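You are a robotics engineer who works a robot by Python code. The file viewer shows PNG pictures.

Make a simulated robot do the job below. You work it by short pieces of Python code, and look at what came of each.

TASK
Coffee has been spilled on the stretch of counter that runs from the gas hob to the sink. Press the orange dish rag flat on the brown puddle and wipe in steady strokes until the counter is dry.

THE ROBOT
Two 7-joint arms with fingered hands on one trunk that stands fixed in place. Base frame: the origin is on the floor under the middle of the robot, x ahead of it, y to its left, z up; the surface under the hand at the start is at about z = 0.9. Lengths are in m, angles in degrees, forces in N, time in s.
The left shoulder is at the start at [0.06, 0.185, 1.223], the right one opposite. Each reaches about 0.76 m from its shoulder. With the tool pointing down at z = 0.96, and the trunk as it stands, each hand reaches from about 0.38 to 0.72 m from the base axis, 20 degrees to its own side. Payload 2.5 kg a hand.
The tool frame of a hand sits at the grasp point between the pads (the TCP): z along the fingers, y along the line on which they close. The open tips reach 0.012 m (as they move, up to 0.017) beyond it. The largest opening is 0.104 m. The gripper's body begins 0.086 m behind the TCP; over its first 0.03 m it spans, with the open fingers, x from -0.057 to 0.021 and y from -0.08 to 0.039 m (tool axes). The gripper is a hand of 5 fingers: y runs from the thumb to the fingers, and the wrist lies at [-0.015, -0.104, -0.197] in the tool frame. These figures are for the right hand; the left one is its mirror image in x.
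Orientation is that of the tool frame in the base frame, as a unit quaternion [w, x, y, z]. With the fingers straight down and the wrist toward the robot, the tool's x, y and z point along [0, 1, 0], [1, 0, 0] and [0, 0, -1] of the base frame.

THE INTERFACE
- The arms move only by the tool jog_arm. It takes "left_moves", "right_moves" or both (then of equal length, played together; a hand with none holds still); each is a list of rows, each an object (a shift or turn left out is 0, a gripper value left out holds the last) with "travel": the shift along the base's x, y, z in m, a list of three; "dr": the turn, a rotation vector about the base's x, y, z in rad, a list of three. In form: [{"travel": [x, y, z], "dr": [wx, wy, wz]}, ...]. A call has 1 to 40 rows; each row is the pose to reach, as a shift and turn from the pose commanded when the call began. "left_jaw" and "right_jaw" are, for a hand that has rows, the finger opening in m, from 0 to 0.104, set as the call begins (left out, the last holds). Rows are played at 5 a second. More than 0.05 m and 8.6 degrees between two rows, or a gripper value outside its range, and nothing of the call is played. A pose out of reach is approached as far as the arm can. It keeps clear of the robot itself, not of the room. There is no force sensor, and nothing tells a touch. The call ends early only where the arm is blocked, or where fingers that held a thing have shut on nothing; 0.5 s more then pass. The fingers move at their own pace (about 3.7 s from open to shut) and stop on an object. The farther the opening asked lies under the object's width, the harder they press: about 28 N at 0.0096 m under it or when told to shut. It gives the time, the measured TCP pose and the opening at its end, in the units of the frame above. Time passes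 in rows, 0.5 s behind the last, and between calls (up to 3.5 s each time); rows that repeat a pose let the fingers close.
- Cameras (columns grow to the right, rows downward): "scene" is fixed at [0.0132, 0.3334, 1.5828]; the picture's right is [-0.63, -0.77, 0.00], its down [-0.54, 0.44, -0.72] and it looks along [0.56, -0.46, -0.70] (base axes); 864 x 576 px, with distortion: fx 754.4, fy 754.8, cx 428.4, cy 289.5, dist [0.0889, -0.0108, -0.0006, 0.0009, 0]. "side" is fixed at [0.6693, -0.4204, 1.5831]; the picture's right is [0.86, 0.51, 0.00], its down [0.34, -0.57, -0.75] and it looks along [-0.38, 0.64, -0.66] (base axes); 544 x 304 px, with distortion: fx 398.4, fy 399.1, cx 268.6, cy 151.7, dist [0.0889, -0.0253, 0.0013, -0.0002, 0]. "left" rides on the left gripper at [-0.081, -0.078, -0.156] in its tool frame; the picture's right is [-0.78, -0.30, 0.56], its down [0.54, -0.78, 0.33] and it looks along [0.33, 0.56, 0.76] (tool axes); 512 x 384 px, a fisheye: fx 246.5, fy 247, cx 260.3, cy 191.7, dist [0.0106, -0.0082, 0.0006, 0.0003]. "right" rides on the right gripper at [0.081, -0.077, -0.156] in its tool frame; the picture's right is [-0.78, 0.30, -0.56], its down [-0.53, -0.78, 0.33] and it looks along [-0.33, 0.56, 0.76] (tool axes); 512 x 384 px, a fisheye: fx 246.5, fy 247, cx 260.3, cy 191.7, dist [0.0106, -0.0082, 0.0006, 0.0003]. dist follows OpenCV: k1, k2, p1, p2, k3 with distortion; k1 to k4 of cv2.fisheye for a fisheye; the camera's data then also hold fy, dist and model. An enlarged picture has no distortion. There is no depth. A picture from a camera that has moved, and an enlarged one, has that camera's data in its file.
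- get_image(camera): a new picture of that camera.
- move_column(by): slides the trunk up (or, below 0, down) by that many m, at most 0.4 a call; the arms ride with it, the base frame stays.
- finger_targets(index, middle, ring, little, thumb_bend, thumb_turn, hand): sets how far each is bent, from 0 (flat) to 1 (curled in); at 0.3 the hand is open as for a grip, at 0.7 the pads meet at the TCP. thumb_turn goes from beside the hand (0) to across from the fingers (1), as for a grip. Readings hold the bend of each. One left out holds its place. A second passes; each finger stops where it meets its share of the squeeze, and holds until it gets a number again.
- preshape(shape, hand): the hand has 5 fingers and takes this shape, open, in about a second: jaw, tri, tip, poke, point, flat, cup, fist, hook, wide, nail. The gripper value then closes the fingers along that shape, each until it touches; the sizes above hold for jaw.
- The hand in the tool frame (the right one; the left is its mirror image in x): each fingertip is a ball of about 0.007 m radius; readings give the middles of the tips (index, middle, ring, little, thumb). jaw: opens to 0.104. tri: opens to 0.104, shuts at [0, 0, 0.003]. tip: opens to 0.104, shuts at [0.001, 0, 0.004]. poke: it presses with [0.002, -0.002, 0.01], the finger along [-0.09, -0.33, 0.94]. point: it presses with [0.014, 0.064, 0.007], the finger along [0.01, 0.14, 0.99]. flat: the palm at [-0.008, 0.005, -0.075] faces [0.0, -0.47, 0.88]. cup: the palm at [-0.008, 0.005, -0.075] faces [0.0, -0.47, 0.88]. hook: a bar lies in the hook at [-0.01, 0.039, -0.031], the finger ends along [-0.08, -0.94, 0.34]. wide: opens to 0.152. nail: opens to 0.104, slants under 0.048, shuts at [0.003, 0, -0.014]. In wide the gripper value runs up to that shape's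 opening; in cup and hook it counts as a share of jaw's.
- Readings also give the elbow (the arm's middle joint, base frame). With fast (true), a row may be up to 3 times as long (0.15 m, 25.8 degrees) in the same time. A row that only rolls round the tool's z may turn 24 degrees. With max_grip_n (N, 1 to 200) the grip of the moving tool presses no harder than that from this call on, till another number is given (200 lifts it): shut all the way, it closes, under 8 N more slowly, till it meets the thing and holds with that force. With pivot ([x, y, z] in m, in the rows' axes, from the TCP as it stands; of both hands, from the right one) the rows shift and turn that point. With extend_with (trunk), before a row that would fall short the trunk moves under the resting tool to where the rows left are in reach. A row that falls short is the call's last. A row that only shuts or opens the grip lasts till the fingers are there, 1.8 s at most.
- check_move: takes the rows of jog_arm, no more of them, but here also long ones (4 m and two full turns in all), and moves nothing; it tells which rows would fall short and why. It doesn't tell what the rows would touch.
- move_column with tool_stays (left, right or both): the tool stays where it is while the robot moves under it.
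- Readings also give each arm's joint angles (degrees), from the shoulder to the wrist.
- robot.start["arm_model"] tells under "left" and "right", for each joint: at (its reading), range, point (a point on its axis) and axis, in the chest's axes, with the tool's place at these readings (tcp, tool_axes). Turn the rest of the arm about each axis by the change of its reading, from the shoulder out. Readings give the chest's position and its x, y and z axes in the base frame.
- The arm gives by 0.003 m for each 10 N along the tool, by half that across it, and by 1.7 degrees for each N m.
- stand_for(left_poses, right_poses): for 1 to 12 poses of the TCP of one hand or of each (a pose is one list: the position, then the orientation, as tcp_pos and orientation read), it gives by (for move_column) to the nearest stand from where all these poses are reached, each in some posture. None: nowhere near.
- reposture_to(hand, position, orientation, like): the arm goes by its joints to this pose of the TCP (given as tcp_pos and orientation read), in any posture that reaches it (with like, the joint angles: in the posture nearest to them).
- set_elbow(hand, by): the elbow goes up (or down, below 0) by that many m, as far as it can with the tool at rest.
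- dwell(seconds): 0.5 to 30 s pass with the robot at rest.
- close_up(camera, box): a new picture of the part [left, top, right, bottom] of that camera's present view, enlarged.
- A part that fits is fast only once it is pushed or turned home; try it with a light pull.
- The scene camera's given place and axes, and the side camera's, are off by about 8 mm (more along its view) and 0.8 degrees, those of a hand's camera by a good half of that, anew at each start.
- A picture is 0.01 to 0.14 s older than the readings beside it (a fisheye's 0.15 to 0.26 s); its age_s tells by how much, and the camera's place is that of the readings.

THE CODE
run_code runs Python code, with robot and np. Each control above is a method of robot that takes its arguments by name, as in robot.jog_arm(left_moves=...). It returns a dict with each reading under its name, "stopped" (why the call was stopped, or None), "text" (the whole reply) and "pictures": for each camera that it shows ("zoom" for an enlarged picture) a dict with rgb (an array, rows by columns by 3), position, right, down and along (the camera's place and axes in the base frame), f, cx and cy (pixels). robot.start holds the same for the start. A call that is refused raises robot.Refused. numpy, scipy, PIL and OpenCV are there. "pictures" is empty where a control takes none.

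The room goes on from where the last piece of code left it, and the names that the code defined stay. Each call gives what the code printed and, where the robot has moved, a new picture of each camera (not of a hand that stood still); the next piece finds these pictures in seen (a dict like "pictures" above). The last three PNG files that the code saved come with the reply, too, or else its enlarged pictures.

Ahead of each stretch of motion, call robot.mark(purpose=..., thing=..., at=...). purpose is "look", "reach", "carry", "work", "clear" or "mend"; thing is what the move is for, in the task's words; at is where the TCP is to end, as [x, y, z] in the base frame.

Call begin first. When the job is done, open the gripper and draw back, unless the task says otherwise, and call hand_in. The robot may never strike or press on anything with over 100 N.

Request:
begin()

```text
The code runs in /workdir/runs/start0.
time_s: 0.0
left_tcp_pos: [0.4403, 0.255, 1.1136]
left_orientation: [0.001, 0.706, 0.708, 0.0]
left_gripper_width: 0.1034
left_shape: jaw
left_bend: [0.3, 0.3, 0.3, 0.3, 0.3, 0.97]
left_fingertips: [[-0.0063, 0.0589, 0.003], [0.0112, 0.0593, 0.0039], [0.0279, 0.0601, 0.0006], [0.043, 0.0576, -0.0188], [0.0002, -0.0592, 0.0013]]
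left_joint angles: [55.8, 61.9, -27.4, 119.6, 63.8, -97.8, 39.2]
left_elbow: [0.1823, 0.4189, 1.1617]
right_tcp_pos: [0.4652, -0.1853, 1.1266]
right_orientation: [0.0, 0.707, 0.707, 0.0]
right_gripper_width: 0.1041
right_shape: jaw
right_bend: [0.3, 0.3, 0.3, 0.3, 0.3, 0.97]
right_fingertips: [[0.0056, 0.0581, 0.0025], [-0.0114, 0.0596, 0.0041], [-0.0278, 0.0588, 0.0], [-0.0433, 0.0565, -0.0182], [0.0002, -0.0584, 0.0022]]
right_joint angles: [76.2, 51.9, -50.0, 115.1, -117.6, 98.6, -129.6]
right_elbow: [0.237, -0.3848, 1.1931]
trunk travel left (down, up): [-0.618, 0.322]
chest position: [0.0008, -0.0002, 1.2255]
chest axes: [[1.0, 0.0, 0.0], [0.0, 1.0, 0.0], [0.0, 0.0, 1.0]]
at 0 s; pictures: scene, right, left, side
```

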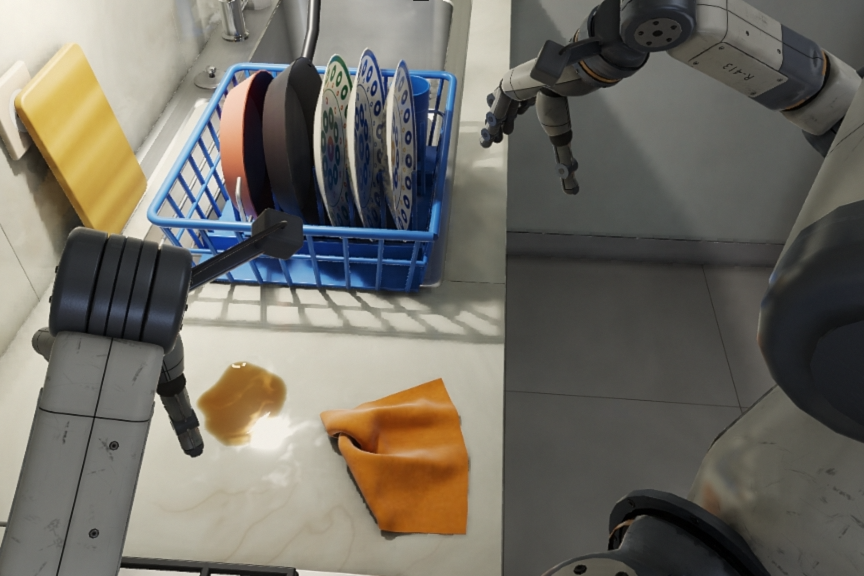

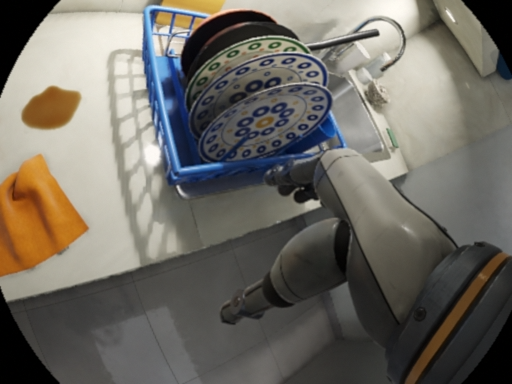

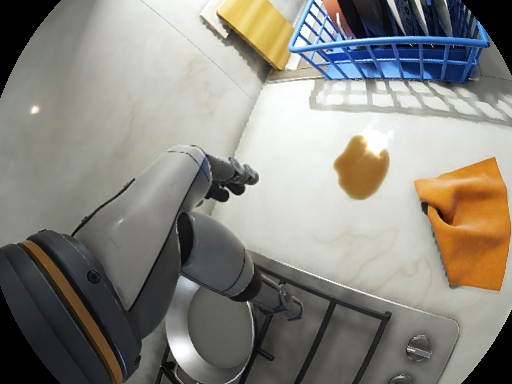

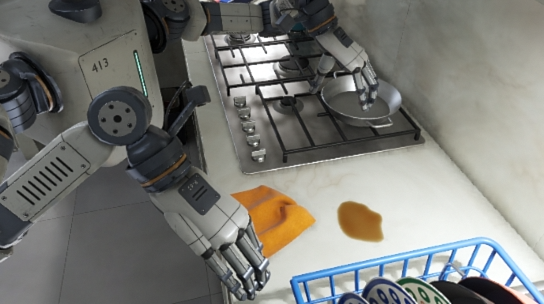

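```python
s=robot.start
print(s.keys())
for k,p in s['pictures'].items():
    print(k,{a:(b if a!='rgb' else b.shape) for a,b in p.items()})
print(s['arm_model'])
r=robot.close_up(camera='scene',box=[170,320,510,560])
print(r['text'])
print({a:(b if a!='rgb' else b.shape) for a,b in r['pictures']['zoom'].items()})
z1=r['pictures']['zoom']
r=robot.close_up(camera='side',box=[210,160,410,280]); z2=r['pictures']['zoom']
r=robot.close_up(camera='left',box=[310,110,512,310]); z3=r['pictures']['zoom']
```

```text
dict_keys(['stopped', 'text', 'time_s', 'left_tcp_pos', 'left_orientation', 'left_gripper_width', 'left_shape', 'left_bend', 'left_fingertips', 'left_joint angles', 'left_elbow', 'right_tcp_pos', 'right_orientation', 'right_gripper_width', 'right_shape', 'right_bend', 'right_fingertips', 'right_joint angles', 'right_elbow', 'trunk travel left (down, up)', 'chest position', 'chest axes', 'pictures', 'arm_model'])
scene {'position': array([0.0132, 0.3334, 1.5828]), 'right': array([-0.6335, -0.7738,  0.    ]), 'down': array([-0.5383,  0.4407, -0.7184]), 'along': array([ 0.5559, -0.4551, -0.6956]), 'f': 754.4, 'cx': 428.4, 'cy': 289.5, 'fy': 754.8, 'dist': array([ 0.0889, -0.0108, -0.0006,  0.0009,  0.    ]), 'model': 'radial', 'age_s': 0.091, 'rgb': (576, 864, 3)}
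right {'position': array([ 0.388 , -0.1032,  1.2802]), 'right': array([ 0.2964, -0.7763,  0.5564]), 'down': array([-0.7765, -0.5351, -0.3328]), 'along': array([ 0.5561, -0.3334, -0.7613]), 'f': 246.5, 'cx': 260.3, 'cy': 191.7, 'fy': 247.0, 'dist': array([ 0.0106, -0.0082,  0.0006,  0.0003]), 'model': 'fisheye', 'age_s': 0.233, 'rgb': (384, 512, 3)}
left {'position': array([0.3635, 0.1729, 1.2687]), 'right': array([-0.2936, -0.777 , -0.5569]), 'down': array([-0.7782,  0.5326, -0.3328]), 'along': array([ 0.5551,  0.3357, -0.761 ]), 'f': 246.5, 'cx': 260.3, 'cy': 191.7, 'fy': 247.0, 'dist': array([ 0.0106, -0.0082,  0.0006,  0.0003]), 'model': 'fisheye', 'age_s': 0.24, 'rgb': (384, 512, 3)}
side {'position': array([ 0.6693, -0.4204,  1.5831]), 'right': array([0.8593, 0.5114, 0.    ]), 'down': array([ 0.3386, -0.5689, -0.7494]), 'along': array([-0.3833,  0.644 , -0.6621]), 'f': 398.4, 'cx': 268.6, 'cy': 151.7, 'fy': 399.1, 'dist': array([ 0.0889, -0.0253,  0.0013, -0.0002,  0.    ]), 'model': 'radial', 'age_s': 0.089, 'rgb': (304, 544, 3)}
{'left': {'at': [55.84, 61.85, -27.43, 119.62, 63.84, -97.78, 39.18], 'range': [[-66.0, 170.0], [-23.0, 147.0], [-147.0, 147.0], [2.0, 144.0], [-164.0, 164.0], [-115.0, 115.0], [-172.0, 172.0]], 'point': [[0.06, 0.1262, 0.0], [0.06, 0.185, 0.0], [0.0916, 0.2564, -0.0215], [0.1821, 0.4187, -0.0614], [0.2414, 0.3799, -0.0135], [0.3356, 0.2695, 0.0875], [0.3687, 0.2695, 0.0436]], 'axis': [[0.0, -1.0, 0.0], [0.5615, 0.0, 0.8275], [-0.3904, -0.8817, 0.2648], [0.389, -0.4187, -0.8206], [-0.5325, 0.6247, -0.5711], [-0.5032, -0.7762, -0.3798], [-0.6023, -0.0002, 0.7983]], 'slides': [False, False, False, False, False, False, False], 'tcp': [0.4401, 0.2545, -0.1097], 'tool_axes': [[-0.0015, 1.0, -0.0009], [1.0, 0.0015, 0.0006], [0.0006, -0.0009, -1.0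]]}, 'right': {'at': [76.23, 51.87, -49.96, 115.13, -117.61, 98.58, -129.59], 'range': [[-66.0, 170.0], [-23.0, 147.0], [-147.0, 147.0], [2.0, 144.0], [-164.0, 164.0], [-115.0, 115.0], [-172.0, 172.0]], 'point': [[0.06, -0.1262, 0.0], [0.06, -0.185, 0.0], [0.1086, -0.2487, -0.0119], [0.2367, -0.3879, -0.03], [0.2882, -0.3348, 0.0128], [0.3613, -0.2, 0.101], [0.3944, -0.2, 0.057]], 'axis': [[0.0, -1.0, 0.0], [-0.238, 0.0, -0.9713], [0.5997, -0.7866, -0.147], [-0.3093, -0.3973, 0.864], [0.4134, 0.762, 0.4984], [-0.6155, 0.6372, -0.4637], [0.6018, 0.0001, -0.7986]], 'slides': [False, False, False, False, False, False, False], 'tcp': [0.4657, -0.185, -0.0963], 'tool_axes': [[-0.0001, 1.0, 0.0001], [1.0, 0.0001, 0.0], [0.0, 0.0001, -1.0]]}}
2.43 times; it has an f, cx and cy of its own
{'position': array([0.0132, 0.3334, 1.5828]), 'right': array([-0.6335, -0.7738,  0.    ]), 'down': array([-0.5383,  0.4407, -0.7184]), 'along': array([ 0.5559, -0.4551, -0.6956]), 'f': 1832.7, 'cx': 643.9, 'cy': -73.5, 'age_s': 0.091, 'rgb': (576, 864, 3)}
at 0 s; pictures: 002_zoom.png, 003_zoom.png, 004_zoom.png
```

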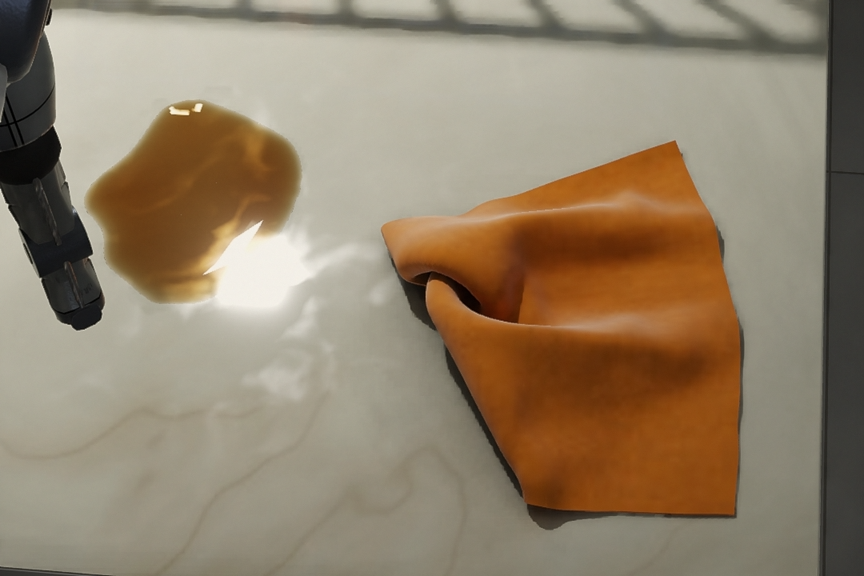

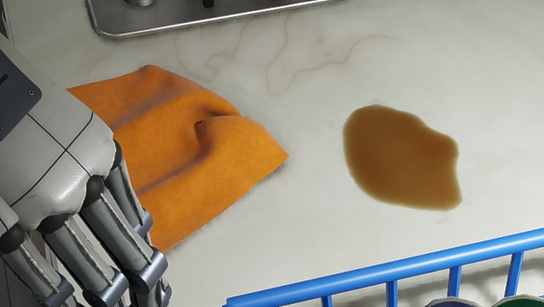

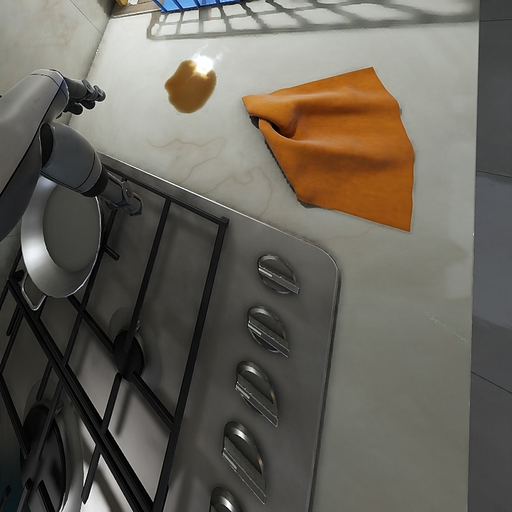

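```python
import cv2
from PIL import Image
from scipy.spatial.transform import Rotation as Rot
def KD(p):
    K=np.array([[p['f'],0,p['cx']],[0,p.get('fy',p['f']),p['cy']],[0,0,1.]])
    return K,p.get('dist'),p.get('model')
def Rc(p): return np.array([p['right'],p['down'],p['along']])
def ray(p,uv):
    K,D,m=KD(p); q=np.array(uv,float).reshape(-1,1,2)
    if m=='fisheye': n=cv2.fisheye.undistortPoints(q,K,np.array(D,float))
    elif D is not None: n=cv2.undistortPoints(q,K,np.array(D,float))
    else: n=cv2.undistortPoints(q,K,None)
    d=np.c_[n.reshape(-1,2),np.ones(len(n))]@Rc(p)
    return d/np.linalg.norm(d,axis=1)[:,None]
def onz(p,uv,z):
    d=ray(p,uv); return p['position']+d*((z-p['position'][2])/d[:,2])[:,None]
def proj(p,P):
    K,D,m=KD(p); c=(np.array(P,float).reshape(-1,3)-p['position'])@Rc(p).T
    if m=='fisheye':
        r=np.hypot(c[:,0],c[:,1]); th=np.arctan2(r,c[:,2]); td=th*(1+D[0]*th**2+D[1]*th**4+D[2]*th**6+D[3]*th**8)
        return np.c_[K[0,0]*td*c[:,0]/r+K[0,2],K[1,1]*td*c[:,1]/r+K[1,2]]
    return cv2.projectPoints(c,np.zeros(3),np.zeros(3),K,None if D is None else np.array(D,float))[0].reshape(-1,2)
def tri(obs):
    A=np.zeros((3,3));b=np.zeros(3)
    L=[]
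    for p,uv in obs:
        d=ray(p,uv)[0];M=np.eye(3)-np.outer(d,d);A+=M;b+=M@p['position'];L.append((M,p['position']))
    X=np.linalg.solve(A,b)
    return X.round(4),[round(float(np.linalg.norm(M@(X-o))),4) for M,o in L]
def top(p,z=0.9,x=(0.1,0.8),y=(-0.35,0.45),s=1200,grid=True):
    xs=np.arange(x[1],x[0],-1/s);ys=np.arange(y[1],y[0],-1/s)
    Y,X=np.meshgrid(ys,xs)
    uv=proj(p,np.c_[X.ravel(),Y.ravel(),np.full(X.size,z)]).astype(np.float32)
    im=cv2.remap(p['rgb'],uv[:,0].reshape(X.shape),uv[:,1].reshape(X.shape),cv2.INTER_CUBIC)
    if grid:
        o=im.copy()
        for v in np.arange(np.ceil(x[0]*20)/20,x[1],0.05):
            r=int((x[1]-v)*s);cv2.line(o,(0,r),(im.shape[1],r),(0,255,0),1);cv2.putText(o,'%.2f'%v,(2,r-2),0,0.4,(255,0,0),1)
        for v in np.arange(np.ceil(y[0]*20)/20,y[1],0.05):
            c=int((y[1]-v)*s);cv2.line(o,(c,0),(c,im.shape[0]),(0,255,0),1);cv2.putText(o,'%.2f'%v,(c+2,12),0,0.4,(255,0,0),1)
        im=cv2.addWeighted(im,0.5,o,0.5,0)
    return im
P0=s['pictures']
sc,le,ri,si=P0['scene'],P0['left'],P0['right'],P0['side']
print('A far right corner',tri([(z1,(382,226)),(z2,(288,157)),(z3,(243,98)),(ri,(41,154))]))
print('B near right',tri([(z1,(675,141)),(z3,(372,67)),(ri,(88,228))]))
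print('C near left',tri([(z1,(736,516)),(z3,(410,231))]))
print('D far left',tri([(z1,(527,503)),(z3,(301,201)),(z2,(149,65))]))
print('fold',tri([(z1,(431,278)),(z3,(260,119)),(z2,(240,115))]))
print('puddle',tri([(z1,(192,200)),(z3,(190,86)),(z2,(402,158)),(ri,(51,109))]))
for n in ['scene','left','side']:
    Image.fromarray(top(P0[n])).save(f'top_{n}.png')
```

```text
A far right corner (array([0.4813, 0.0992, 0.9047]), [0.0066, 0.0035, 0.0054, 0.0028])
B near right (array([ 0.4376, -0.0368,  0.9013]), [0.0054, 0.0057, 0.0003])
C near left (array([0.2769, 0.0635, 0.8863]), [0.0049, 0.0049])
D far left (array([0.3275, 0.1302, 0.9044]), [0.0063, 0.006, 0.0038])
fold (array([0.4325, 0.1051, 0.9231]), [0.006, 0.0067, 0.0036])
puddle (array([0.5593, 0.1551, 0.8926]), [0.0074, 0.0076, 0.002, 0.0019])
at 0 s; pictures: top_scene.png, top_left.png, top_side.png
```

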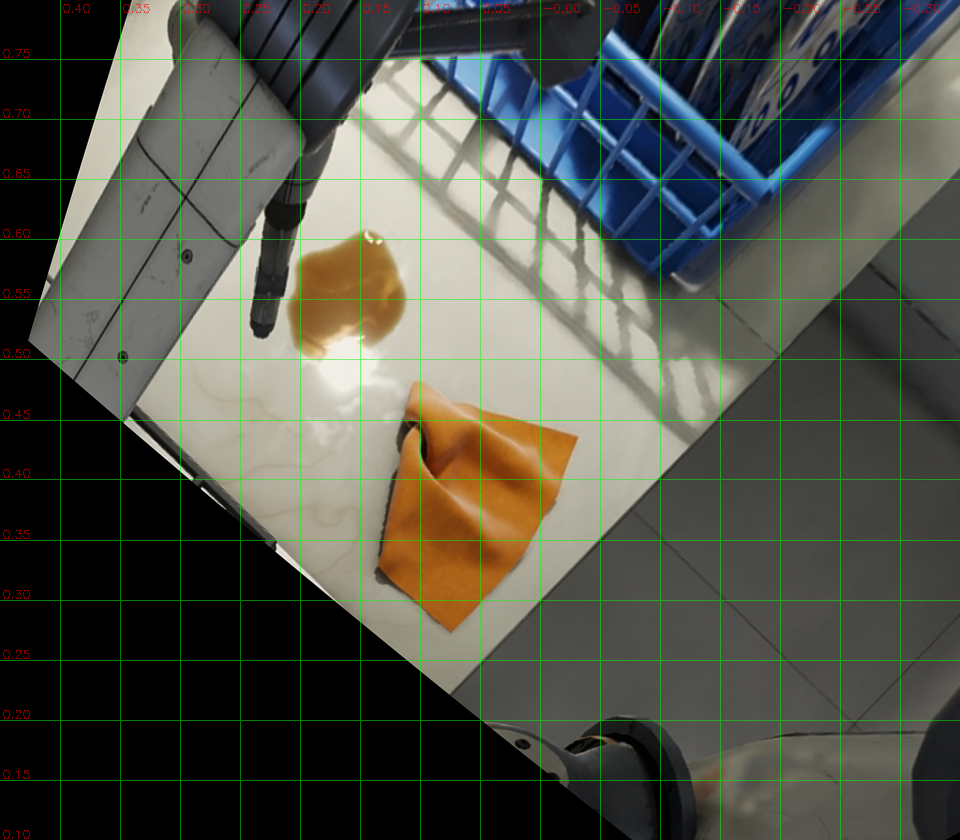

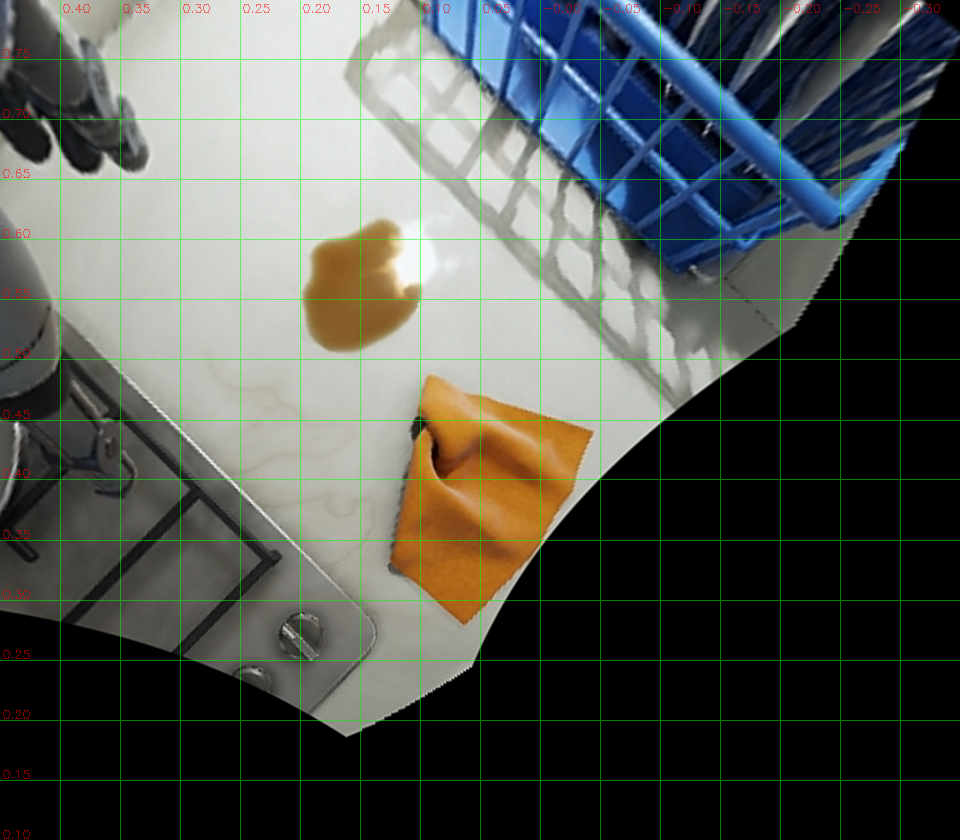

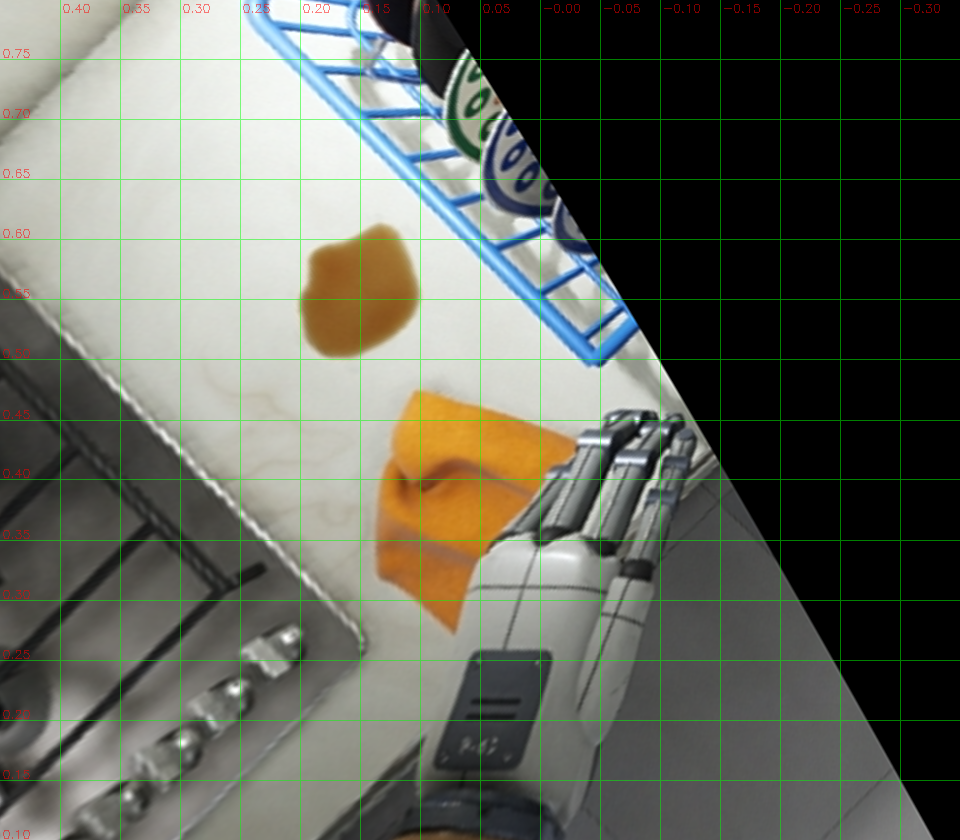

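```python
U=np.array([1,1,0])/2**.5; V=np.array([-1,1,0])/2**.5; Z=np.array([0,0,1.])
def uv(P): P=np.array(P); return np.round([P@U,P@V,P[2]],4)
def W(u,v,z): return u*U+v*V+z*Z
X,e=tri([(sc,(433,237)),(si,(294,281)),(le,(486,42)),(ri,(176,175))]);print('rack near top corner',X,e,uv(X))
X,e=tri([(sc,(152,217)),(si,(487,241)),(le,(292,47)),(ri,(148,9))]);print('rack far top corner',X,e,uv(X))
X,e=tri([(si,(285,152)),(le,(388,316)),(sc,(295,571))]);print('grate corner',X,e,uv(X))
print('edge',[uv(p) for p in onz(sc,[(505,300),(503,560)],0.9)],[uv(p) for p in onz(ri,[(10,302),(200,251)],0.9)])
def Rflat(yaw,tilt,roll=0):
    # fingers toward yaw, tilted down by tilt
    a=np.radians(yaw);t=np.radians(tilt)
    h=np.array([np.cos(a),np.sin(a),0]); x=np.array([-np.sin(a),np.cos(a),0])
    f=h*np.cos(t)-Z*np.sin(t); n=-Z*np.cos(t)-h*np.sin(t)
    nt=np.array([0,-0.47,0.88]);nt/=np.linalg.norm(nt);ft=np.array([0,nt[2],-nt[1]])
    R=np.c_[x,f,n]@np.c_[[1,0,0],ft,nt].T
    return Rot.from_rotvec(f*np.radians(roll)).as_matrix()@R
def quat(R): q=Rot.from_matrix(R).as_quat(); return [q[3],q[0],q[1],q[2]]
def Rq(q): return Rot.from_quat([q[1],q[2],q[3],q[0]]).as_matrix()
palm=np.array([-0.008,0.005,-0.075])
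R0=Rq(s['right_orientation']);p0=np.array(s['right_tcp_pos'])
for yaw in (45,30):
  R=Rflat(yaw,6)
  rows=[]
  for pt in [W(0.27,-0.24,0.98),W(0.27,-0.24,0.915),W(0.52,-0.29,0.915),W(0.52,-0.33,0.915),W(0.33,-0.33,0.915),W(0.33,-0.23,0.915),W(0.52,-0.23,0.915)]:
    t=pt-R@palm
    rows.append({'travel':(t-p0).tolist(),'dr':Rot.from_matrix(R@R0.T).as_rotvec().tolist()})
    print(t.round(3),'wrist',(t+R@np.array([-0.015,-0.104,-0.197])).round(3),'cam',uv(t+R@np.array([0.081,-0.077,-0.156])))
  print(robot.check_move(right_moves=rows)['text'])
a=robot.close_up(camera='scene',box=[460,0,760,200])['pictures']['zoom']
b=robot.close_up(camera='side',box=[60,70,300,304])['pictures']['zoom']
c=robot.close_up(camera='scene',box=[300,370,500,545])['pictures']['zoom']
```

```text
rack near top corner [ 0.5332 -0.1071  1.0157] [0.0079, 0.0037, 0.0071, 0.0027] [ 0.3013 -0.4528  1.0157]
rack far top corner [0.7744 0.1272 1.0169] [0.0103, 0.0034, 0.0081, 0.0036] [ 0.6375 -0.4576  1.0169]
grate corner [0.3327 0.223  0.936 ] [0.0042, 0.0076, 0.0052] [ 0.3929 -0.0776  0.936 ]
edge [array([ 0.2155, -0.4658,  0.9   ]), array([ 0.2089, -0.118 ,  0.9   ])] [array([ 0.2074, -0.181 ,  0.9   ]), array([ 0.2061, -0.499 ,  0.9   ])]
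[0.372 0.044 0.909] wrist [ 0.262 -0.088  1.052] cam [ 0.1635 -0.151   1.0242]
[0.372 0.044 0.844] wrist [ 0.262 -0.088  0.987] cam [ 0.1635 -0.151   0.9592]
[0.584 0.185 0.844] wrist [0.474 0.054 0.987] cam [ 0.4135 -0.201   0.9592]
[0.612 0.157 0.844] wrist [0.502 0.026 0.987] cam [ 0.4135 -0.241   0.9592]
[0.478 0.022 0.844] wrist [ 0.368 -0.109  0.987] cam [ 0.2235 -0.241   0.9592]
[0.407 0.093 0.844] wrist [ 0.297 -0.038  0.987] cam [ 0.2235 -0.141   0.9592]
[0.541 0.227 0.844] wrist [0.431 0.096 0.987] cam [ 0.4135 -0.141   0.9592]
right hand would fall short: row 2, 3, 4, 6, 7 (row 2: joint 5, 7 at its end (1 is at the shoulder); short by 0.054 m and 0.0 degrees; another posture of the arm reaches the last pose; with extend_with the robot looks for a place from which the rows are in reach)
right fingertips at the last pose, as now bent (base frame): [[0.576, 0.271, 0.863], [0.589, 0.26, 0.863], [0.6, 0.247, 0.866], [0.605, 0.23, 0.883], [0.504, 0.19, 0.82]]
[0.377 0.04  0.909] wrist [ 0.237 -0.058  1.052] cam [ 0.1902 -0.1265  1.0242]
[0.377 0.04  0.844] wrist [ 0.237 -0.058  0.987] cam [ 0.1902 -0.1265  0.9592]
[0.589 0.181 0.844] wrist [0.449 0.083 0.987] cam [ 0.4402 -0.1765  0.9592]
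[0.617 0.153 0.844] wrist [0.477 0.055 0.987] cam [ 0.4402 -0.2165  0.9592]
[0.483 0.019 0.844] wrist [ 0.343 -0.08   0.987] cam [ 0.2502 -0.2165  0.9592]
[0.412 0.089 0.844] wrist [ 0.272 -0.009  0.987] cam [ 0.2502 -0.1165  0.9592]
[0.547 0.224 0.844] wrist [0.407 0.126 0.987] cam [ 0.4402 -0.1165  0.9592]
right hand would fall short: row 1, 2, 3, 4, 5, 6, 7 (row 1: joint 5 at its end (1 is at the shoulder); short by 0.098 m and 12.0 degrees; the last pose is in reach with the trunk moved by -0.1 m; with extend_with the robot looks for a place from which the rows are in reach)
right fingertips at the last pose, as now bent (base frame): [[0.592, 0.257, 0.863], [0.601, 0.243, 0.863], [0.609, 0.227, 0.866], [0.608, 0.21, 0.883], [0.501, 0.197, 0.82]]
at 0 s; pictures: scene, side, 007_zoom.png, 008_zoom.png, 009_zoom.png
```

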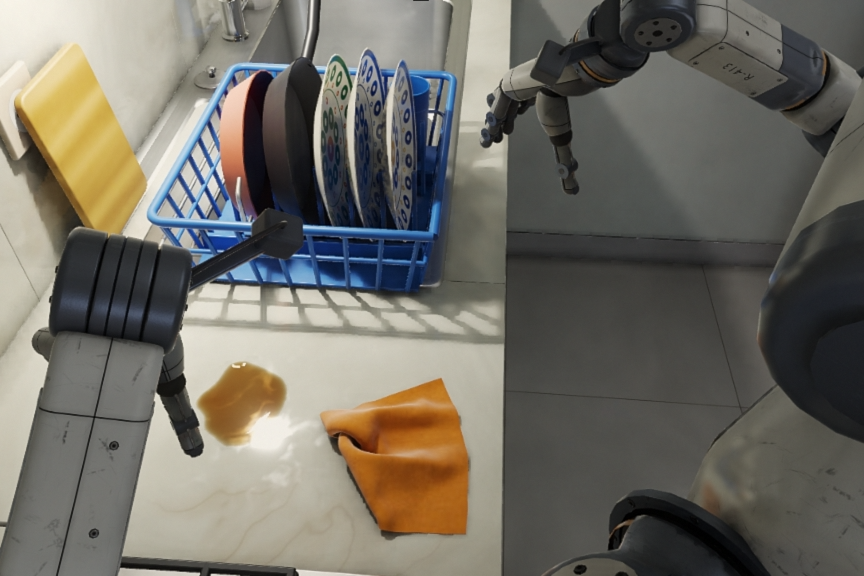

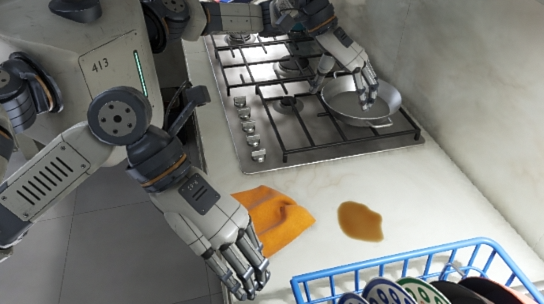

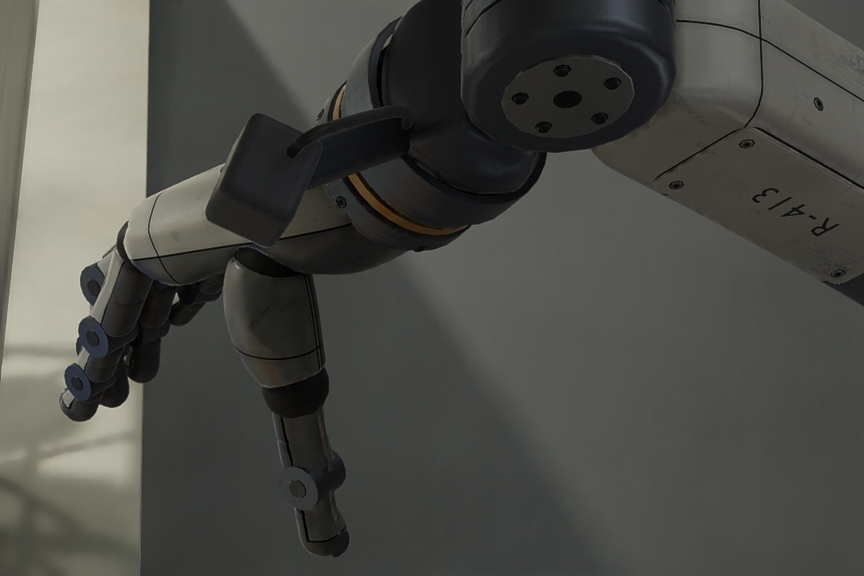

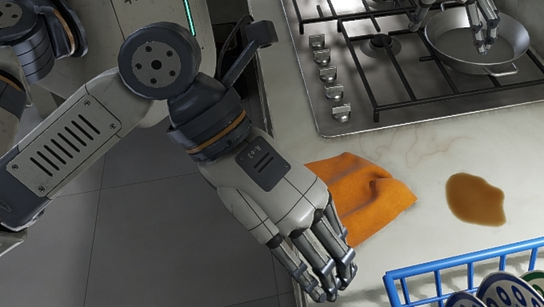

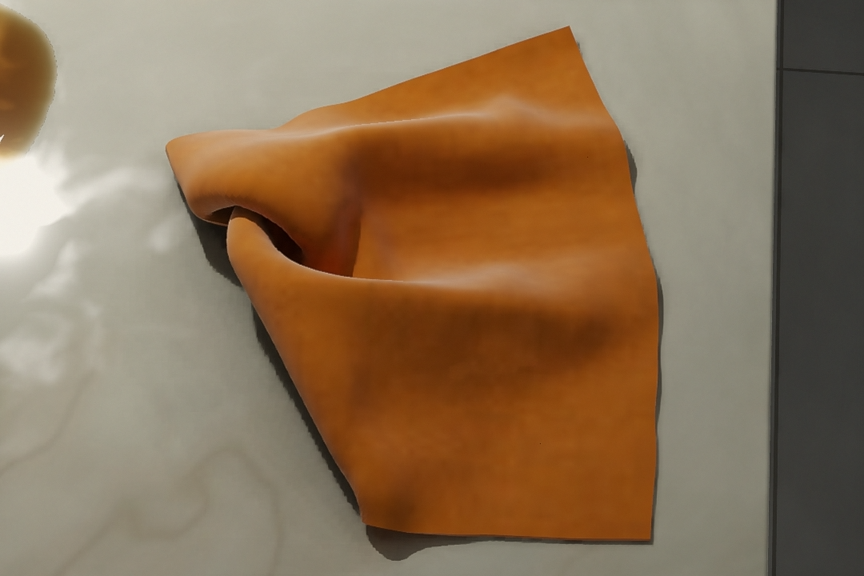

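```python
ft=np.array([0,0.88,0.47]);ft/=np.linalg.norm(ft);nt=np.array([0,-ft[2],ft[1]])
tipc=np.array([-0.011,0.106,-0.019])
for hand in ('right','left'):
  R0=Rq(s[hand+'_orientation']);p0=np.array(s[hand+'_tcp_pos'])
  m=np.array([1 if hand=='right' else -1,1,1])
  for yaw in ((45,55,65,75) if hand=='right' else (-15,0,15,30)):
    for tilt in (0,6,12,20):
      R=Rflat(yaw,tilt)
      rows=[]
      for pt in [W(0.37,-0.24,0.98),W(0.37,-0.24,0.912),W(0.6,-0.29,0.912),W(0.6,-0.33,0.912),W(0.43,-0.33,0.912),W(0.43,-0.23,0.912),W(0.6,-0.23,0.912)]:
        t=pt-R@(tipc*m)
        rows.append({'travel':(t-p0).tolist(),'dr':Rot.from_matrix(R@R0.T).as_rotvec().tolist()})
      r=robot.check_move(**{hand+'_moves':rows})
      print(hand,yaw,tilt,r['text'].split('\n')[0][:230])
print(r)
```

```text
right 45 0 right hand would fall short: row 1, 2, 3, 6, 7 (row 1: joint 5, 7 at its end (1 is at the shoulder); short by 0.025 m and 4.0 degrees; another posture of the arm reaches the last pose; with extend_with the robot looks for a place 
right 45 6 right hand would fall short: row 2, 3, 6, 7 (row 2: joint 5, 7 at its end (1 is at the shoulder); short by 0.056 m and 0.0 degrees; another posture of the arm reaches the last pose; with extend_with the robot looks for a place fro
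right 45 12 right hand would fall short: row 2, 6, 7 (row 2: joint 5, 7 at its end (1 is at the shoulder); short by 0.021 m and 0.0 degrees; another posture of the arm reaches the last pose; with extend_with the robot looks for a place from w
right 45 20 every row is in reach
right 55 0 right hand would fall short: row 4 (row 4: the arm is stretched; short by 0.01 m and 0.0 degrees; another posture of the arm reaches the last pose; with extend_with the robot looks for a place from which the rows are in reach)
right 55 6 every row is in reach
right 55 12 every row is in reach
right 55 20 right hand would fall short: row 3, 4, 5 (row 3: joint 7 at its end (1 is at the shoulder); short by 0.035 m and 0.0 degrees; another posture of the arm reaches the last pose; with extend_with the robot looks for a place from whic
right 65 0 right hand would fall short: row 3, 4 (row 3: the arm is stretched; short by 0.019 m and 0.0 degrees; another posture of the arm reaches the last pose; with extend_with the robot looks for a place from which the rows are in reach)
right 65 6 right hand would fall short: row 3, 4 (row 3: joint 3 at its end (1 is at the shoulder); short by 0.01 m and 0.0 degrees; another posture of the arm reaches the last pose; with extend_with the robot looks for a place from which th
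right 65 12 right hand would fall short: row 3, 4 (row 3: joint 3 at its end (1 is at the shoulder); short by 0.006 m and 0.0 degrees; another posture of the arm reaches the last pose; with extend_with the robot looks for a place from which t
right 65 20 right hand would fall short: row 3, 4, 7 (row 3: joint 3, 5 at its end (1 is at the shoulder); short by 0.026 m and 1.0 degrees; another posture of the arm reaches the last pose; with extend_with the robot looks for a place from w
right 75 0 right hand would fall short: row 3, 4, 5, 7 (row 3: the arm is stretched; short by 0.059 m and 0.0 degrees; the last pose is in reach with the trunk moved by -0.1 m; with extend_with the robot looks for a place from which the rows
right 75 6 right hand would fall short: row 3, 4, 5, 7 (row 3: the arm is stretched; short by 0.048 m and 0.0 degrees; the last pose is in reach with the trunk moved by -0.05 m; with extend_with the robot looks for a place from which the row
right 75 12 right hand would fall short: row 3, 4, 5, 7 (row 3: joint 3 at its end (1 is at the shoulder); short by 0.042 m and 0.0 degrees; the last pose is in reach with the trunk moved by -0.05 m; with extend_with the robot looks for a pla
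right 75 20 right hand would fall short: row 1, 3, 4, 5, 7 (row 1: joint 7 at its end (1 is at the shoulder); short by 0.03 m and 9.0 degrees; the last pose is in reach with the trunk moved by -0.05 m; with extend_with the robot looks for a p
left -15 0 left hand would fall short: row 1, 2 (row 1: joint 4 at its end (1 is at the shoulder); short by 0.146 m and 17.0 degrees; another posture of the arm reaches the last pose; with extend_with the robot looks for a place from which t
left -15 6 left hand would fall short: row 1, 2 (row 1: joint 4 at its end (1 is at the shoulder); short by 0.137 m and 14.0 degrees; another posture of the arm reaches the last pose; with extend_with the robot looks for a place from which t
left -15 12 left hand would fall short: row 1, 2 (row 1: joint 4 at its end (1 is at the shoulder); short by 0.125 m and 10.0 degrees; another posture of the arm reaches the last pose; with extend_with the robot looks for a place from which t
left -15 20 left hand would fall short: row 1, 2 (row 1: joint 4 at its end (1 is at the shoulder); short by 0.101 m and 6.0 degrees; another posture of the arm reaches the last pose; with extend_with the robot looks for a place from which th
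left 0 0 left hand would fall short: row 1, 2 (row 1: joint 4 at its end (1 is at the shoulder); short by 0.165 m and 17.0 degrees; another posture of the arm reaches the last pose; with extend_with the robot looks for a place from which t
left 0 6 left hand would fall short: row 1, 2 (row 1: joint 4 at its end (1 is at the shoulder); short by 0.156 m and 12.0 degrees; another posture of the arm reaches the last pose; with extend_with the robot looks for a place from which t
left 0 12 left hand would fall short: row 1, 2 (row 1: joint 4 at its end (1 is at the shoulder); short by 0.144 m and 9.0 degrees; another posture of the arm reaches the last pose; with extend_with the robot looks for a place from which th
left 0 20 left hand would fall short: row 1, 2 (row 1: joint 4 at its end (1 is at the shoulder); short by 0.121 m and 4.0 degrees; another posture of the arm reaches the last pose; with extend_with the robot looks for a place from which th
left 15 0 left hand would fall short: row 1, 2 (row 1: joint 4 at its end (1 is at the shoulder); short by 0.168 m and 18.0 degrees; another posture of the arm reaches the last pose; with extend_with the robot looks for a place from which t
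left 15 6 left hand would fall short: row 1 (row 1: joint 4 at its end (1 is at the shoulder); short by 0.154 m and 14.0 degrees; another posture of the arm reaches the last pose; with extend_with the robot looks for a place from which the 
left 15 12 left hand would fall short: row 1 (row 1: joint 4 at its end (1 is at the shoulder); short by 0.132 m and 10.0 degrees; another posture of the arm reaches the last pose; with extend_with the robot looks for a place from which the 
left 15 20 every row is in reach
left 30 0 every row is in reach
left 30 6 every row is in reach
left 30 12 every row is in reach
left 30 20 every row is in reach
{'stopped': None, 'text': 'every row is in reach\nleft fingertips at the last pose, as now bent (base frame): [[0.557, 0.224, 0.884], [0.549, 0.239, 0.883], [0.541, 0.254, 0.887], [0.529, 0.265, 0.905], [0.453, 0.171, 0.868]]', 'every row is in reach': '', 'left fingertips at the last pose, as now bent (base frame)': [[0.557, 0.224, 0.884], [0.549, 0.239, 0.883], [0.541, 0.254, 0.887], [0.529, 0.265, 0.905], [0.453, 0.171, 0.868]], 'pictures': {}}
at 0 s; pictures: scene, side
```

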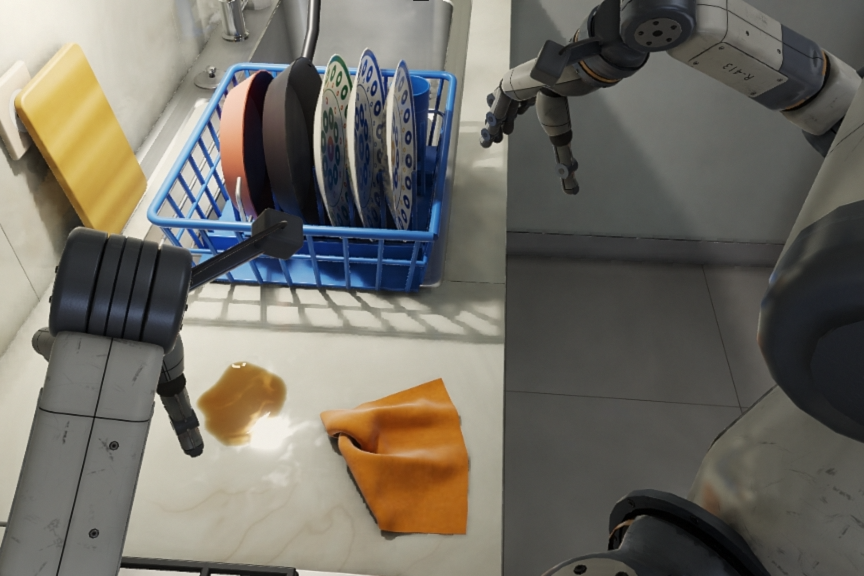

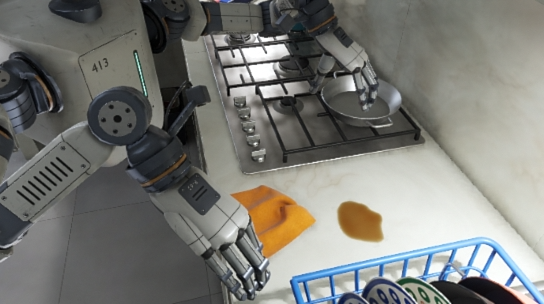

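```python
from scipy.optimize import least_squares
AM=s['arm_model']; chest=np.array([0,0,1.2235])
def fk(hand,q,ch=None):
    ch=chest if ch is None else ch
    m=AM[hand];R=np.eye(3);t=np.zeros(3);pts=[];ax=[]
    for i in range(7):
        p=np.array(m['point'][i]);a=np.array(m['axis'][i]);a=a/np.linalg.norm(a)
        pts.append(R@p+t+ch);ax.append(R@a)
        Ri=Rot.from_rotvec(a*np.radians(q[i]-m['at'][i])).as_matrix()
        t=t+R@(p-Ri@p);R=R@Ri
    return R@np.array(m['tcp'])+t+ch,R@np.array(m['tool_axes']).T,np.array(pts),np.array(ax)
def ik(hand,p,R,q0,ez=None,ch=None):
    def f(q):
        a,b,pts,_=fk(hand,q,ch)
        r=np.r_[(a-p)*100,Rot.from_matrix(b@R.T).as_rotvec()*30,(q-q0)*1e-4]
        return r if ez is None else np.r_[r,(pts[3][2]-ez)*10]
    o=least_squares(f,q0);return o.x,o.cost
np.set_printoptions(suppress=True,precision=3,linewidth=200)
for hand,yaw,tilt in (('right',55,8),('right',45,8),('left',30,8)):
    m=np.array([1 if hand=='right' else -1,1,1])
    R=Rflat(yaw,tilt)
    for pt in [W(0.37,-0.24,0.912),W(0.5,-0.28,0.912),W(0.6,-0.29,0.912)]:
        q=np.array(AM[hand]['at'])
        print(hand,yaw,tilt,uv(pt))
        for ez in (1.2,1.15,1.1,1.05,1.0):
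            q,c=ik(hand,pt-R@(tipc*m),R,q,ez)
            pts=fk(hand,q)[2]
            print('  ',q.round(0),'elbow',uv(pts[3]),'wrist',uv(pts[5]),round(c,3))
```

```text
right 55 8 [ 0.37  -0.24   0.912]
   [  88.   27. -142.  115. -214.   38.  -56.] elbow [ 0.006 -0.426  1.2  ] wrist [ 0.116 -0.289  1.007] 0.0
   [  73.   39. -123.  115. -201.   30.  -84.] elbow [-0.05  -0.431  1.15 ] wrist [ 0.116 -0.289  1.007] 0.0
   [  54.   44. -100.  115. -181.   27. -118.] elbow [-0.093 -0.414  1.1  ] wrist [ 0.116 -0.289  1.007] 0.0
   [  33.   43.  -74.  115. -160.   29. -152.] elbow [-0.126 -0.378  1.05 ] wrist [ 0.116 -0.289  1.007] 0.0
   [  12.   34.  -48.  115. -146.   38. -183.] elbow [-0.143 -0.316  1.   ] wrist [ 0.116 -0.289  1.007] 0.0
right 55 8 [ 0.5   -0.28   0.912]
   [  88.    9. -138.   82. -222.   19.  -32.] elbow [ 0.079 -0.384  1.2  ] wrist [ 0.246 -0.329  1.007] 0.0
   [  76.   19. -117.   82. -185.   12.  -88.] elbow [ 0.04 -0.4   1.15] wrist [ 0.246 -0.329  1.007] 0.0
   [  62.   23.  -96.   82. -144.   16. -146.] elbow [ 0.011 -0.393  1.1  ] wrist [ 0.246 -0.329  1.007] 0.0
   [  47.   21.  -73.   82. -132.   26. -176.] elbow [-0.009 -0.365  1.05 ] wrist [ 0.246 -0.329  1.007] 0.0
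   [  30.   12.  -46.   82. -134.   40. -200.] elbow [-0.014 -0.307  1.   ] wrist [ 0.246 -0.329  1.007] 0.0
right 55 8 [ 0.6   -0.29   0.912]
   [  84.  -24. -182.   40.  -73.  -27. -126.] elbow [ 0.161 -0.268  1.178] wrist [ 0.345 -0.339  1.007] 0.026
   [  77.   -8. -133.   39. -144.   -9. -107.] elbow [ 0.129 -0.317  1.15 ] wrist [ 0.346 -0.339  1.007] 0.0
   [  63.   -2.  -89.   39. -258.  -16.  -36.] elbow [ 0.103 -0.32   1.1  ] wrist [ 0.346 -0.339  1.007] 0.0
   [  44.  -14.  -25.   39. -313.  -38.  -49.] elbow [ 0.102 -0.257  1.05 ] wrist [ 0.346 -0.339  1.007] 0.0
   [  43.  -17.  -17.   40. -318.  -40.  -52.] elbow [ 0.104 -0.247  1.048] wrist [ 0.345 -0.338  1.007] 0.119
right 45 8 [ 0.37  -0.24   0.912]
   [  88.   17. -145.  119. -202.   56.  -54.] elbow [ 0.046 -0.407  1.2  ] wrist [ 0.111 -0.244  1.007] 0.0
   [  75.   31. -129.  119. -199.   50.  -76.] elbow [-0.014 -0.423  1.15 ] wrist [ 0.111 -0.244  1.007] 0.0
   [  58.   38. -109.  119. -194.   45.  -97.] elbow [-0.064 -0.413  1.1  ] wrist [ 0.111 -0.244  1.007] 0.0
   [  37.   40.  -85.  119. -185.   42. -122.] elbow [-0.107 -0.38   1.05 ] wrist [ 0.111 -0.244  1.007] 0.0
   [  14.   34.  -59.  119. -174.   42. -152.] elbow [-0.139 -0.317  1.   ] wrist [ 0.111 -0.244  1.007] 0.0
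right 45 8 [ 0.5   -0.28   0.912]
   [  88.    6. -138.   88. -194.   32.  -51.] elbow [ 0.091 -0.375  1.2  ] wrist [ 0.241 -0.284  1.007] 0.0
   [  76.   16. -119.   88. -184.   29.  -82.] elbow [ 0.052 -0.393  1.15 ] wrist [ 0.241 -0.284  1.007] 0.0
   [  62.   20. -100.   88. -173.   30. -111.] elbow [ 0.021 -0.388  1.1  ] wrist [ 0.241 -0.284  1.007] 0.0
   [  47.   20.  -79.   88. -164.   33. -138.] elbow [-0.004 -0.363  1.05 ] wrist [ 0.241 -0.284  1.007] 0.0
   [  31.   13.  -56.   88. -158.   39. -167.] elbow [-0.018 -0.309  1.   ] wrist [ 0.241 -0.284  1.007] 0.0
right 45 8 [ 0.6   -0.29   0.912]
   [  89.  -29. -180.   51. -217.   22.   25.] elbow [ 0.171 -0.248  1.199] wrist [ 0.341 -0.294  1.007] 0.0
   [  76.   -6. -125.   51. -172.   11.  -80.] elbow [ 0.125 -0.323  1.15 ] wrist [ 0.341 -0.294  1.007] 0.0
   [  63.   -1.  -95.   51. -145.   17. -140.] elbow [ 0.099 -0.324  1.1  ] wrist [ 0.341 -0.294  1.007] 0.0
   [  47.   -5.  -60.   51. -145.   27. -176.] elbow [ 0.084 -0.289  1.05 ] wrist [ 0.341 -0.294  1.007] 0.0
   [  35.  -18.  -24.   51. -157.   36. -207.] elbow [ 0.09  -0.224  1.027] wrist [ 0.341 -0.294  1.007] 0.036
left 30 8 [ 0.37  -0.24   0.912]
   [  88.  -15. -141.  109.   54. -100.  170.] elbow [ 0.296 -0.152  1.2  ] wrist [ 0.121 -0.169  1.007] 0.0
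   [  77.   -4. -131.  109.   39. -112.  158.] elbow [ 0.333 -0.117  1.15 ] wrist [ 0.121 -0.169  1.007] 0.0
   [  65.    5. -120.  109.   22. -120.  143.] elbow [ 0.347 -0.078  1.1  ] wrist [ 0.121 -0.169  1.007] 0.0
   [  51.   11. -106.  109.    2. -123.  126.] elbow [ 0.341 -0.035  1.05 ] wrist [ 0.121 -0.169  1.007] 0.0
   [  33.   13.  -89.  109.  -21. -120.  105.] elbow [0.307 0.014 1.   ] wrist [ 0.121 -0.169  1.007] 0.0
left 30 8 [ 0.5   -0.28   0.912]
   [  88.    7. -138.   99.   36.  -87.  147.] elbow [ 0.378 -0.088  1.2  ] wrist [ 0.251 -0.209  1.007] 0.0
   [  76.   17. -121.   99.   23.  -95.  133.] elbow [ 0.396 -0.046  1.15 ] wrist [ 0.251 -0.209  1.007] 0.0
   [  62.   22. -104.   99.    9.  -99.  119.] elbow [ 0.393 -0.011  1.1  ] wrist [ 0.251 -0.209  1.007] 0.0
   [ 47.  24. -85.  99.  -6. -99. 104.] elbow [0.369 0.019 1.05 ] wrist [ 0.251 -0.209  1.007] 0.0
   [ 29.  19. -63.  99. -23. -95.  87.] elbow [0.319 0.043 1.   ] wrist [ 0.251 -0.209  1.007] 0.0
left 30 8 [ 0.6   -0.29   0.912]
   [  88.   17. -138.   86.   31.  -72.  136.] elbow [ 0.404 -0.052  1.2  ] wrist [ 0.351 -0.219  1.007] 0.0
   [  75.   26. -116.   86.   18.  -78.  121.] elbow [ 0.414 -0.011  1.15 ] wrist [ 0.351 -0.219  1.007] 0.0
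   [ 60.  29. -93.  86.   6. -81. 107.] elbow [0.404 0.019 1.1  ] wrist [ 0.351 -0.219  1.007] 0.0
   [ 44.  27. -70.  86.  -7. -81.  92.] elbow [0.375 0.037 1.05 ] wrist [ 0.351 -0.219  1.007] 0.0
   [ 28.  17. -44.  86. -23. -76.  74.] elbow [0.318 0.039 1.   ] wrist [ 0.351 -0.219  1.007] 0.0
at 0 s; pictures: none, as the robot has not moved
```

```python
def topuv(p,z=0.9,u=(0.15,0.7),v=(-0.5,-0.03),s_=1600,grid=True):
    us=np.arange(u[1],u[0],-1/s_);vs=np.arange(v[1],v[0],-1/s_)
    VV,UU=np.meshgrid(vs,us)
    P=UU.reshape(-1,1)*U+VV.reshape(-1,1)*V+z*Z
    q=proj(p,P).astype(np.float32)
    im=cv2.remap(p['rgb'],q[:,0].reshape(UU.shape),q[:,1].reshape(UU.shape),cv2.INTER_CUBIC)
    if grid:
        o=im.copy()
        for a in np.arange(np.ceil(u[0]*20)/20,u[1],0.05):
            r=int((u[1]-a)*s_);cv2.line(o,(0,r),(im.shape[1],r),(0,255,0),1);cv2.putText(o,'%.2f'%a,(2,r-2),0,0.45,(255,0,0),1)
        for a in np.arange(np.ceil(v[0]*20)/20,v[1],0.05):
            c=int((v[1]-a)*s_);cv2.line(o,(c,0),(c,im.shape[0]),(0,255,0),1);cv2.putText(o,'%.2f'%a,(c+2,12),0,0.45,(255,0,0),1)
        im=cv2.addWeighted(im,0.6,o,0.4,0)
    return im
Image.fromarray(np.hstack([topuv(z3),topuv(ri)])).save('t.png')
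rng=np.array(AM['right']['range'])
def best(R,pt,dz):
    q=np.array([60,30,-100,100,-170,35,-110.]);b=(-99,None)
    for ez in np.arange(1.22,1.0,-0.02):
        q2,c=ik('right',pt-R@tipc,R,q,ez+dz,chest+dz*Z)
        if q2[5]<0: q2=q2*[1,1,1,1,1,-1,1]+[0,0,0,0,180,0,180]
        q2[4]=(q2[4]+330)%360-330;q2[6]=(q2[6]+330)%360-330
        mg=np.minimum(q2-rng[:,0],rng[:,1]-q2).min()
        if c<0.005 and mg>b[0]: b=(round(mg),round(q2[5]))
    return b
for dz in (0,-0.08):
  for yaw in (45,50,55,60):
    for tilt in (5,12,20):
        R=Rflat(yaw,tilt)
        print(dz,yaw,tilt,[best(R,pt,dz) for pt in [W(0.37,-0.24,0.912),W(0.45,-0.23,0.912),W(0.45,-0.32,0.912),W(0.58,-0.23,0.912),W(0.58,-0.32,0.912)]])
```

```text
0 45 5 [(-21, 37), (-18, 39), (9, 29), (-3, 30), (19, 14)]
0 45 12 [(-8, 48), (-5, 49), (14, 39), (9, 32), (26, 15)]
0 45 20 [(3, 60), (8, 50), (22, 43), (20, 43), (21, 18)]
0 50 5 [(-7, 31), (-6, 33), (16, 19), (11, 24), (14, 1)]
0 50 12 [(3, 44), (4, 45), (19, 25), (19, 30), (3, 5)]
0 50 20 [(10, 59), (14, 47), (30, 28), (21, 31), (-6, 22)]
0 55 5 [(2, 25), (9, 29), (18, 8), (16, 14), (-57, 26)]
0 55 12 [(10, 38), (14, 39), (25, 14), (23, 14), (-37, 24)]
0 55 20 [(17, 47), (21, 43), (26, 15), (18, 18), (-28, 29)]
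0 60 5 [(8, 19), (15, 19), (-44, 15), (-27, 7), (-79, 31)]
0 60 12 [(12, 29), (18, 25), (14, 1), (-8, 11), (-60, 39)]
0 60 20 [(21, 33), (27, 28), (-4, 6), (-9, 22), (-47, 39)]
-0.08 45 5 [(-6, 52), (-5, 53), (13, 39), (4, 38), (22, 25)]
-0.08 45 12 [(3, 65), (5, 59), (20, 46), (21, 33), (32, 25)]
-0.08 45 20 [(12, 53), (21, 55), (33, 44), (23, 45), (21, 29)]
-0.08 50 5 [(6, 48), (5, 49), (21, 29), (14, 35), (27, 9)]
-0.08 50 12 [(12, 58), (12, 56), (27, 31), (27, 33), (21, 11)]
-0.08 50 20 [(13, 74), (26, 47), (31, 32), (24, 41), (2, 31)]
-0.08 55 5 [(13, 38), (13, 39), (23, 14), (23, 24), (-22, 16)]
-0.08 55 12 [(16, 45), (20, 45), (30, 15), (28, 24), (-16, 26)]
-0.08 55 20 [(16, 60), (32, 45), (14, 28), (18, 28), (-16, 36)]
-0.08 60 5 [(16, 29), (20, 29), (30, 2), (28, 7), (-47, 32)]
-0.08 60 12 [(19, 35), (27, 31), (-1, 11), (12, 10), (-37, 39)]
-0.08 60 20 [(19, 45), (32, 32), (-5, 27), (-1, 26), (-32, 38)]
at 0 s; pictures: t.png
```

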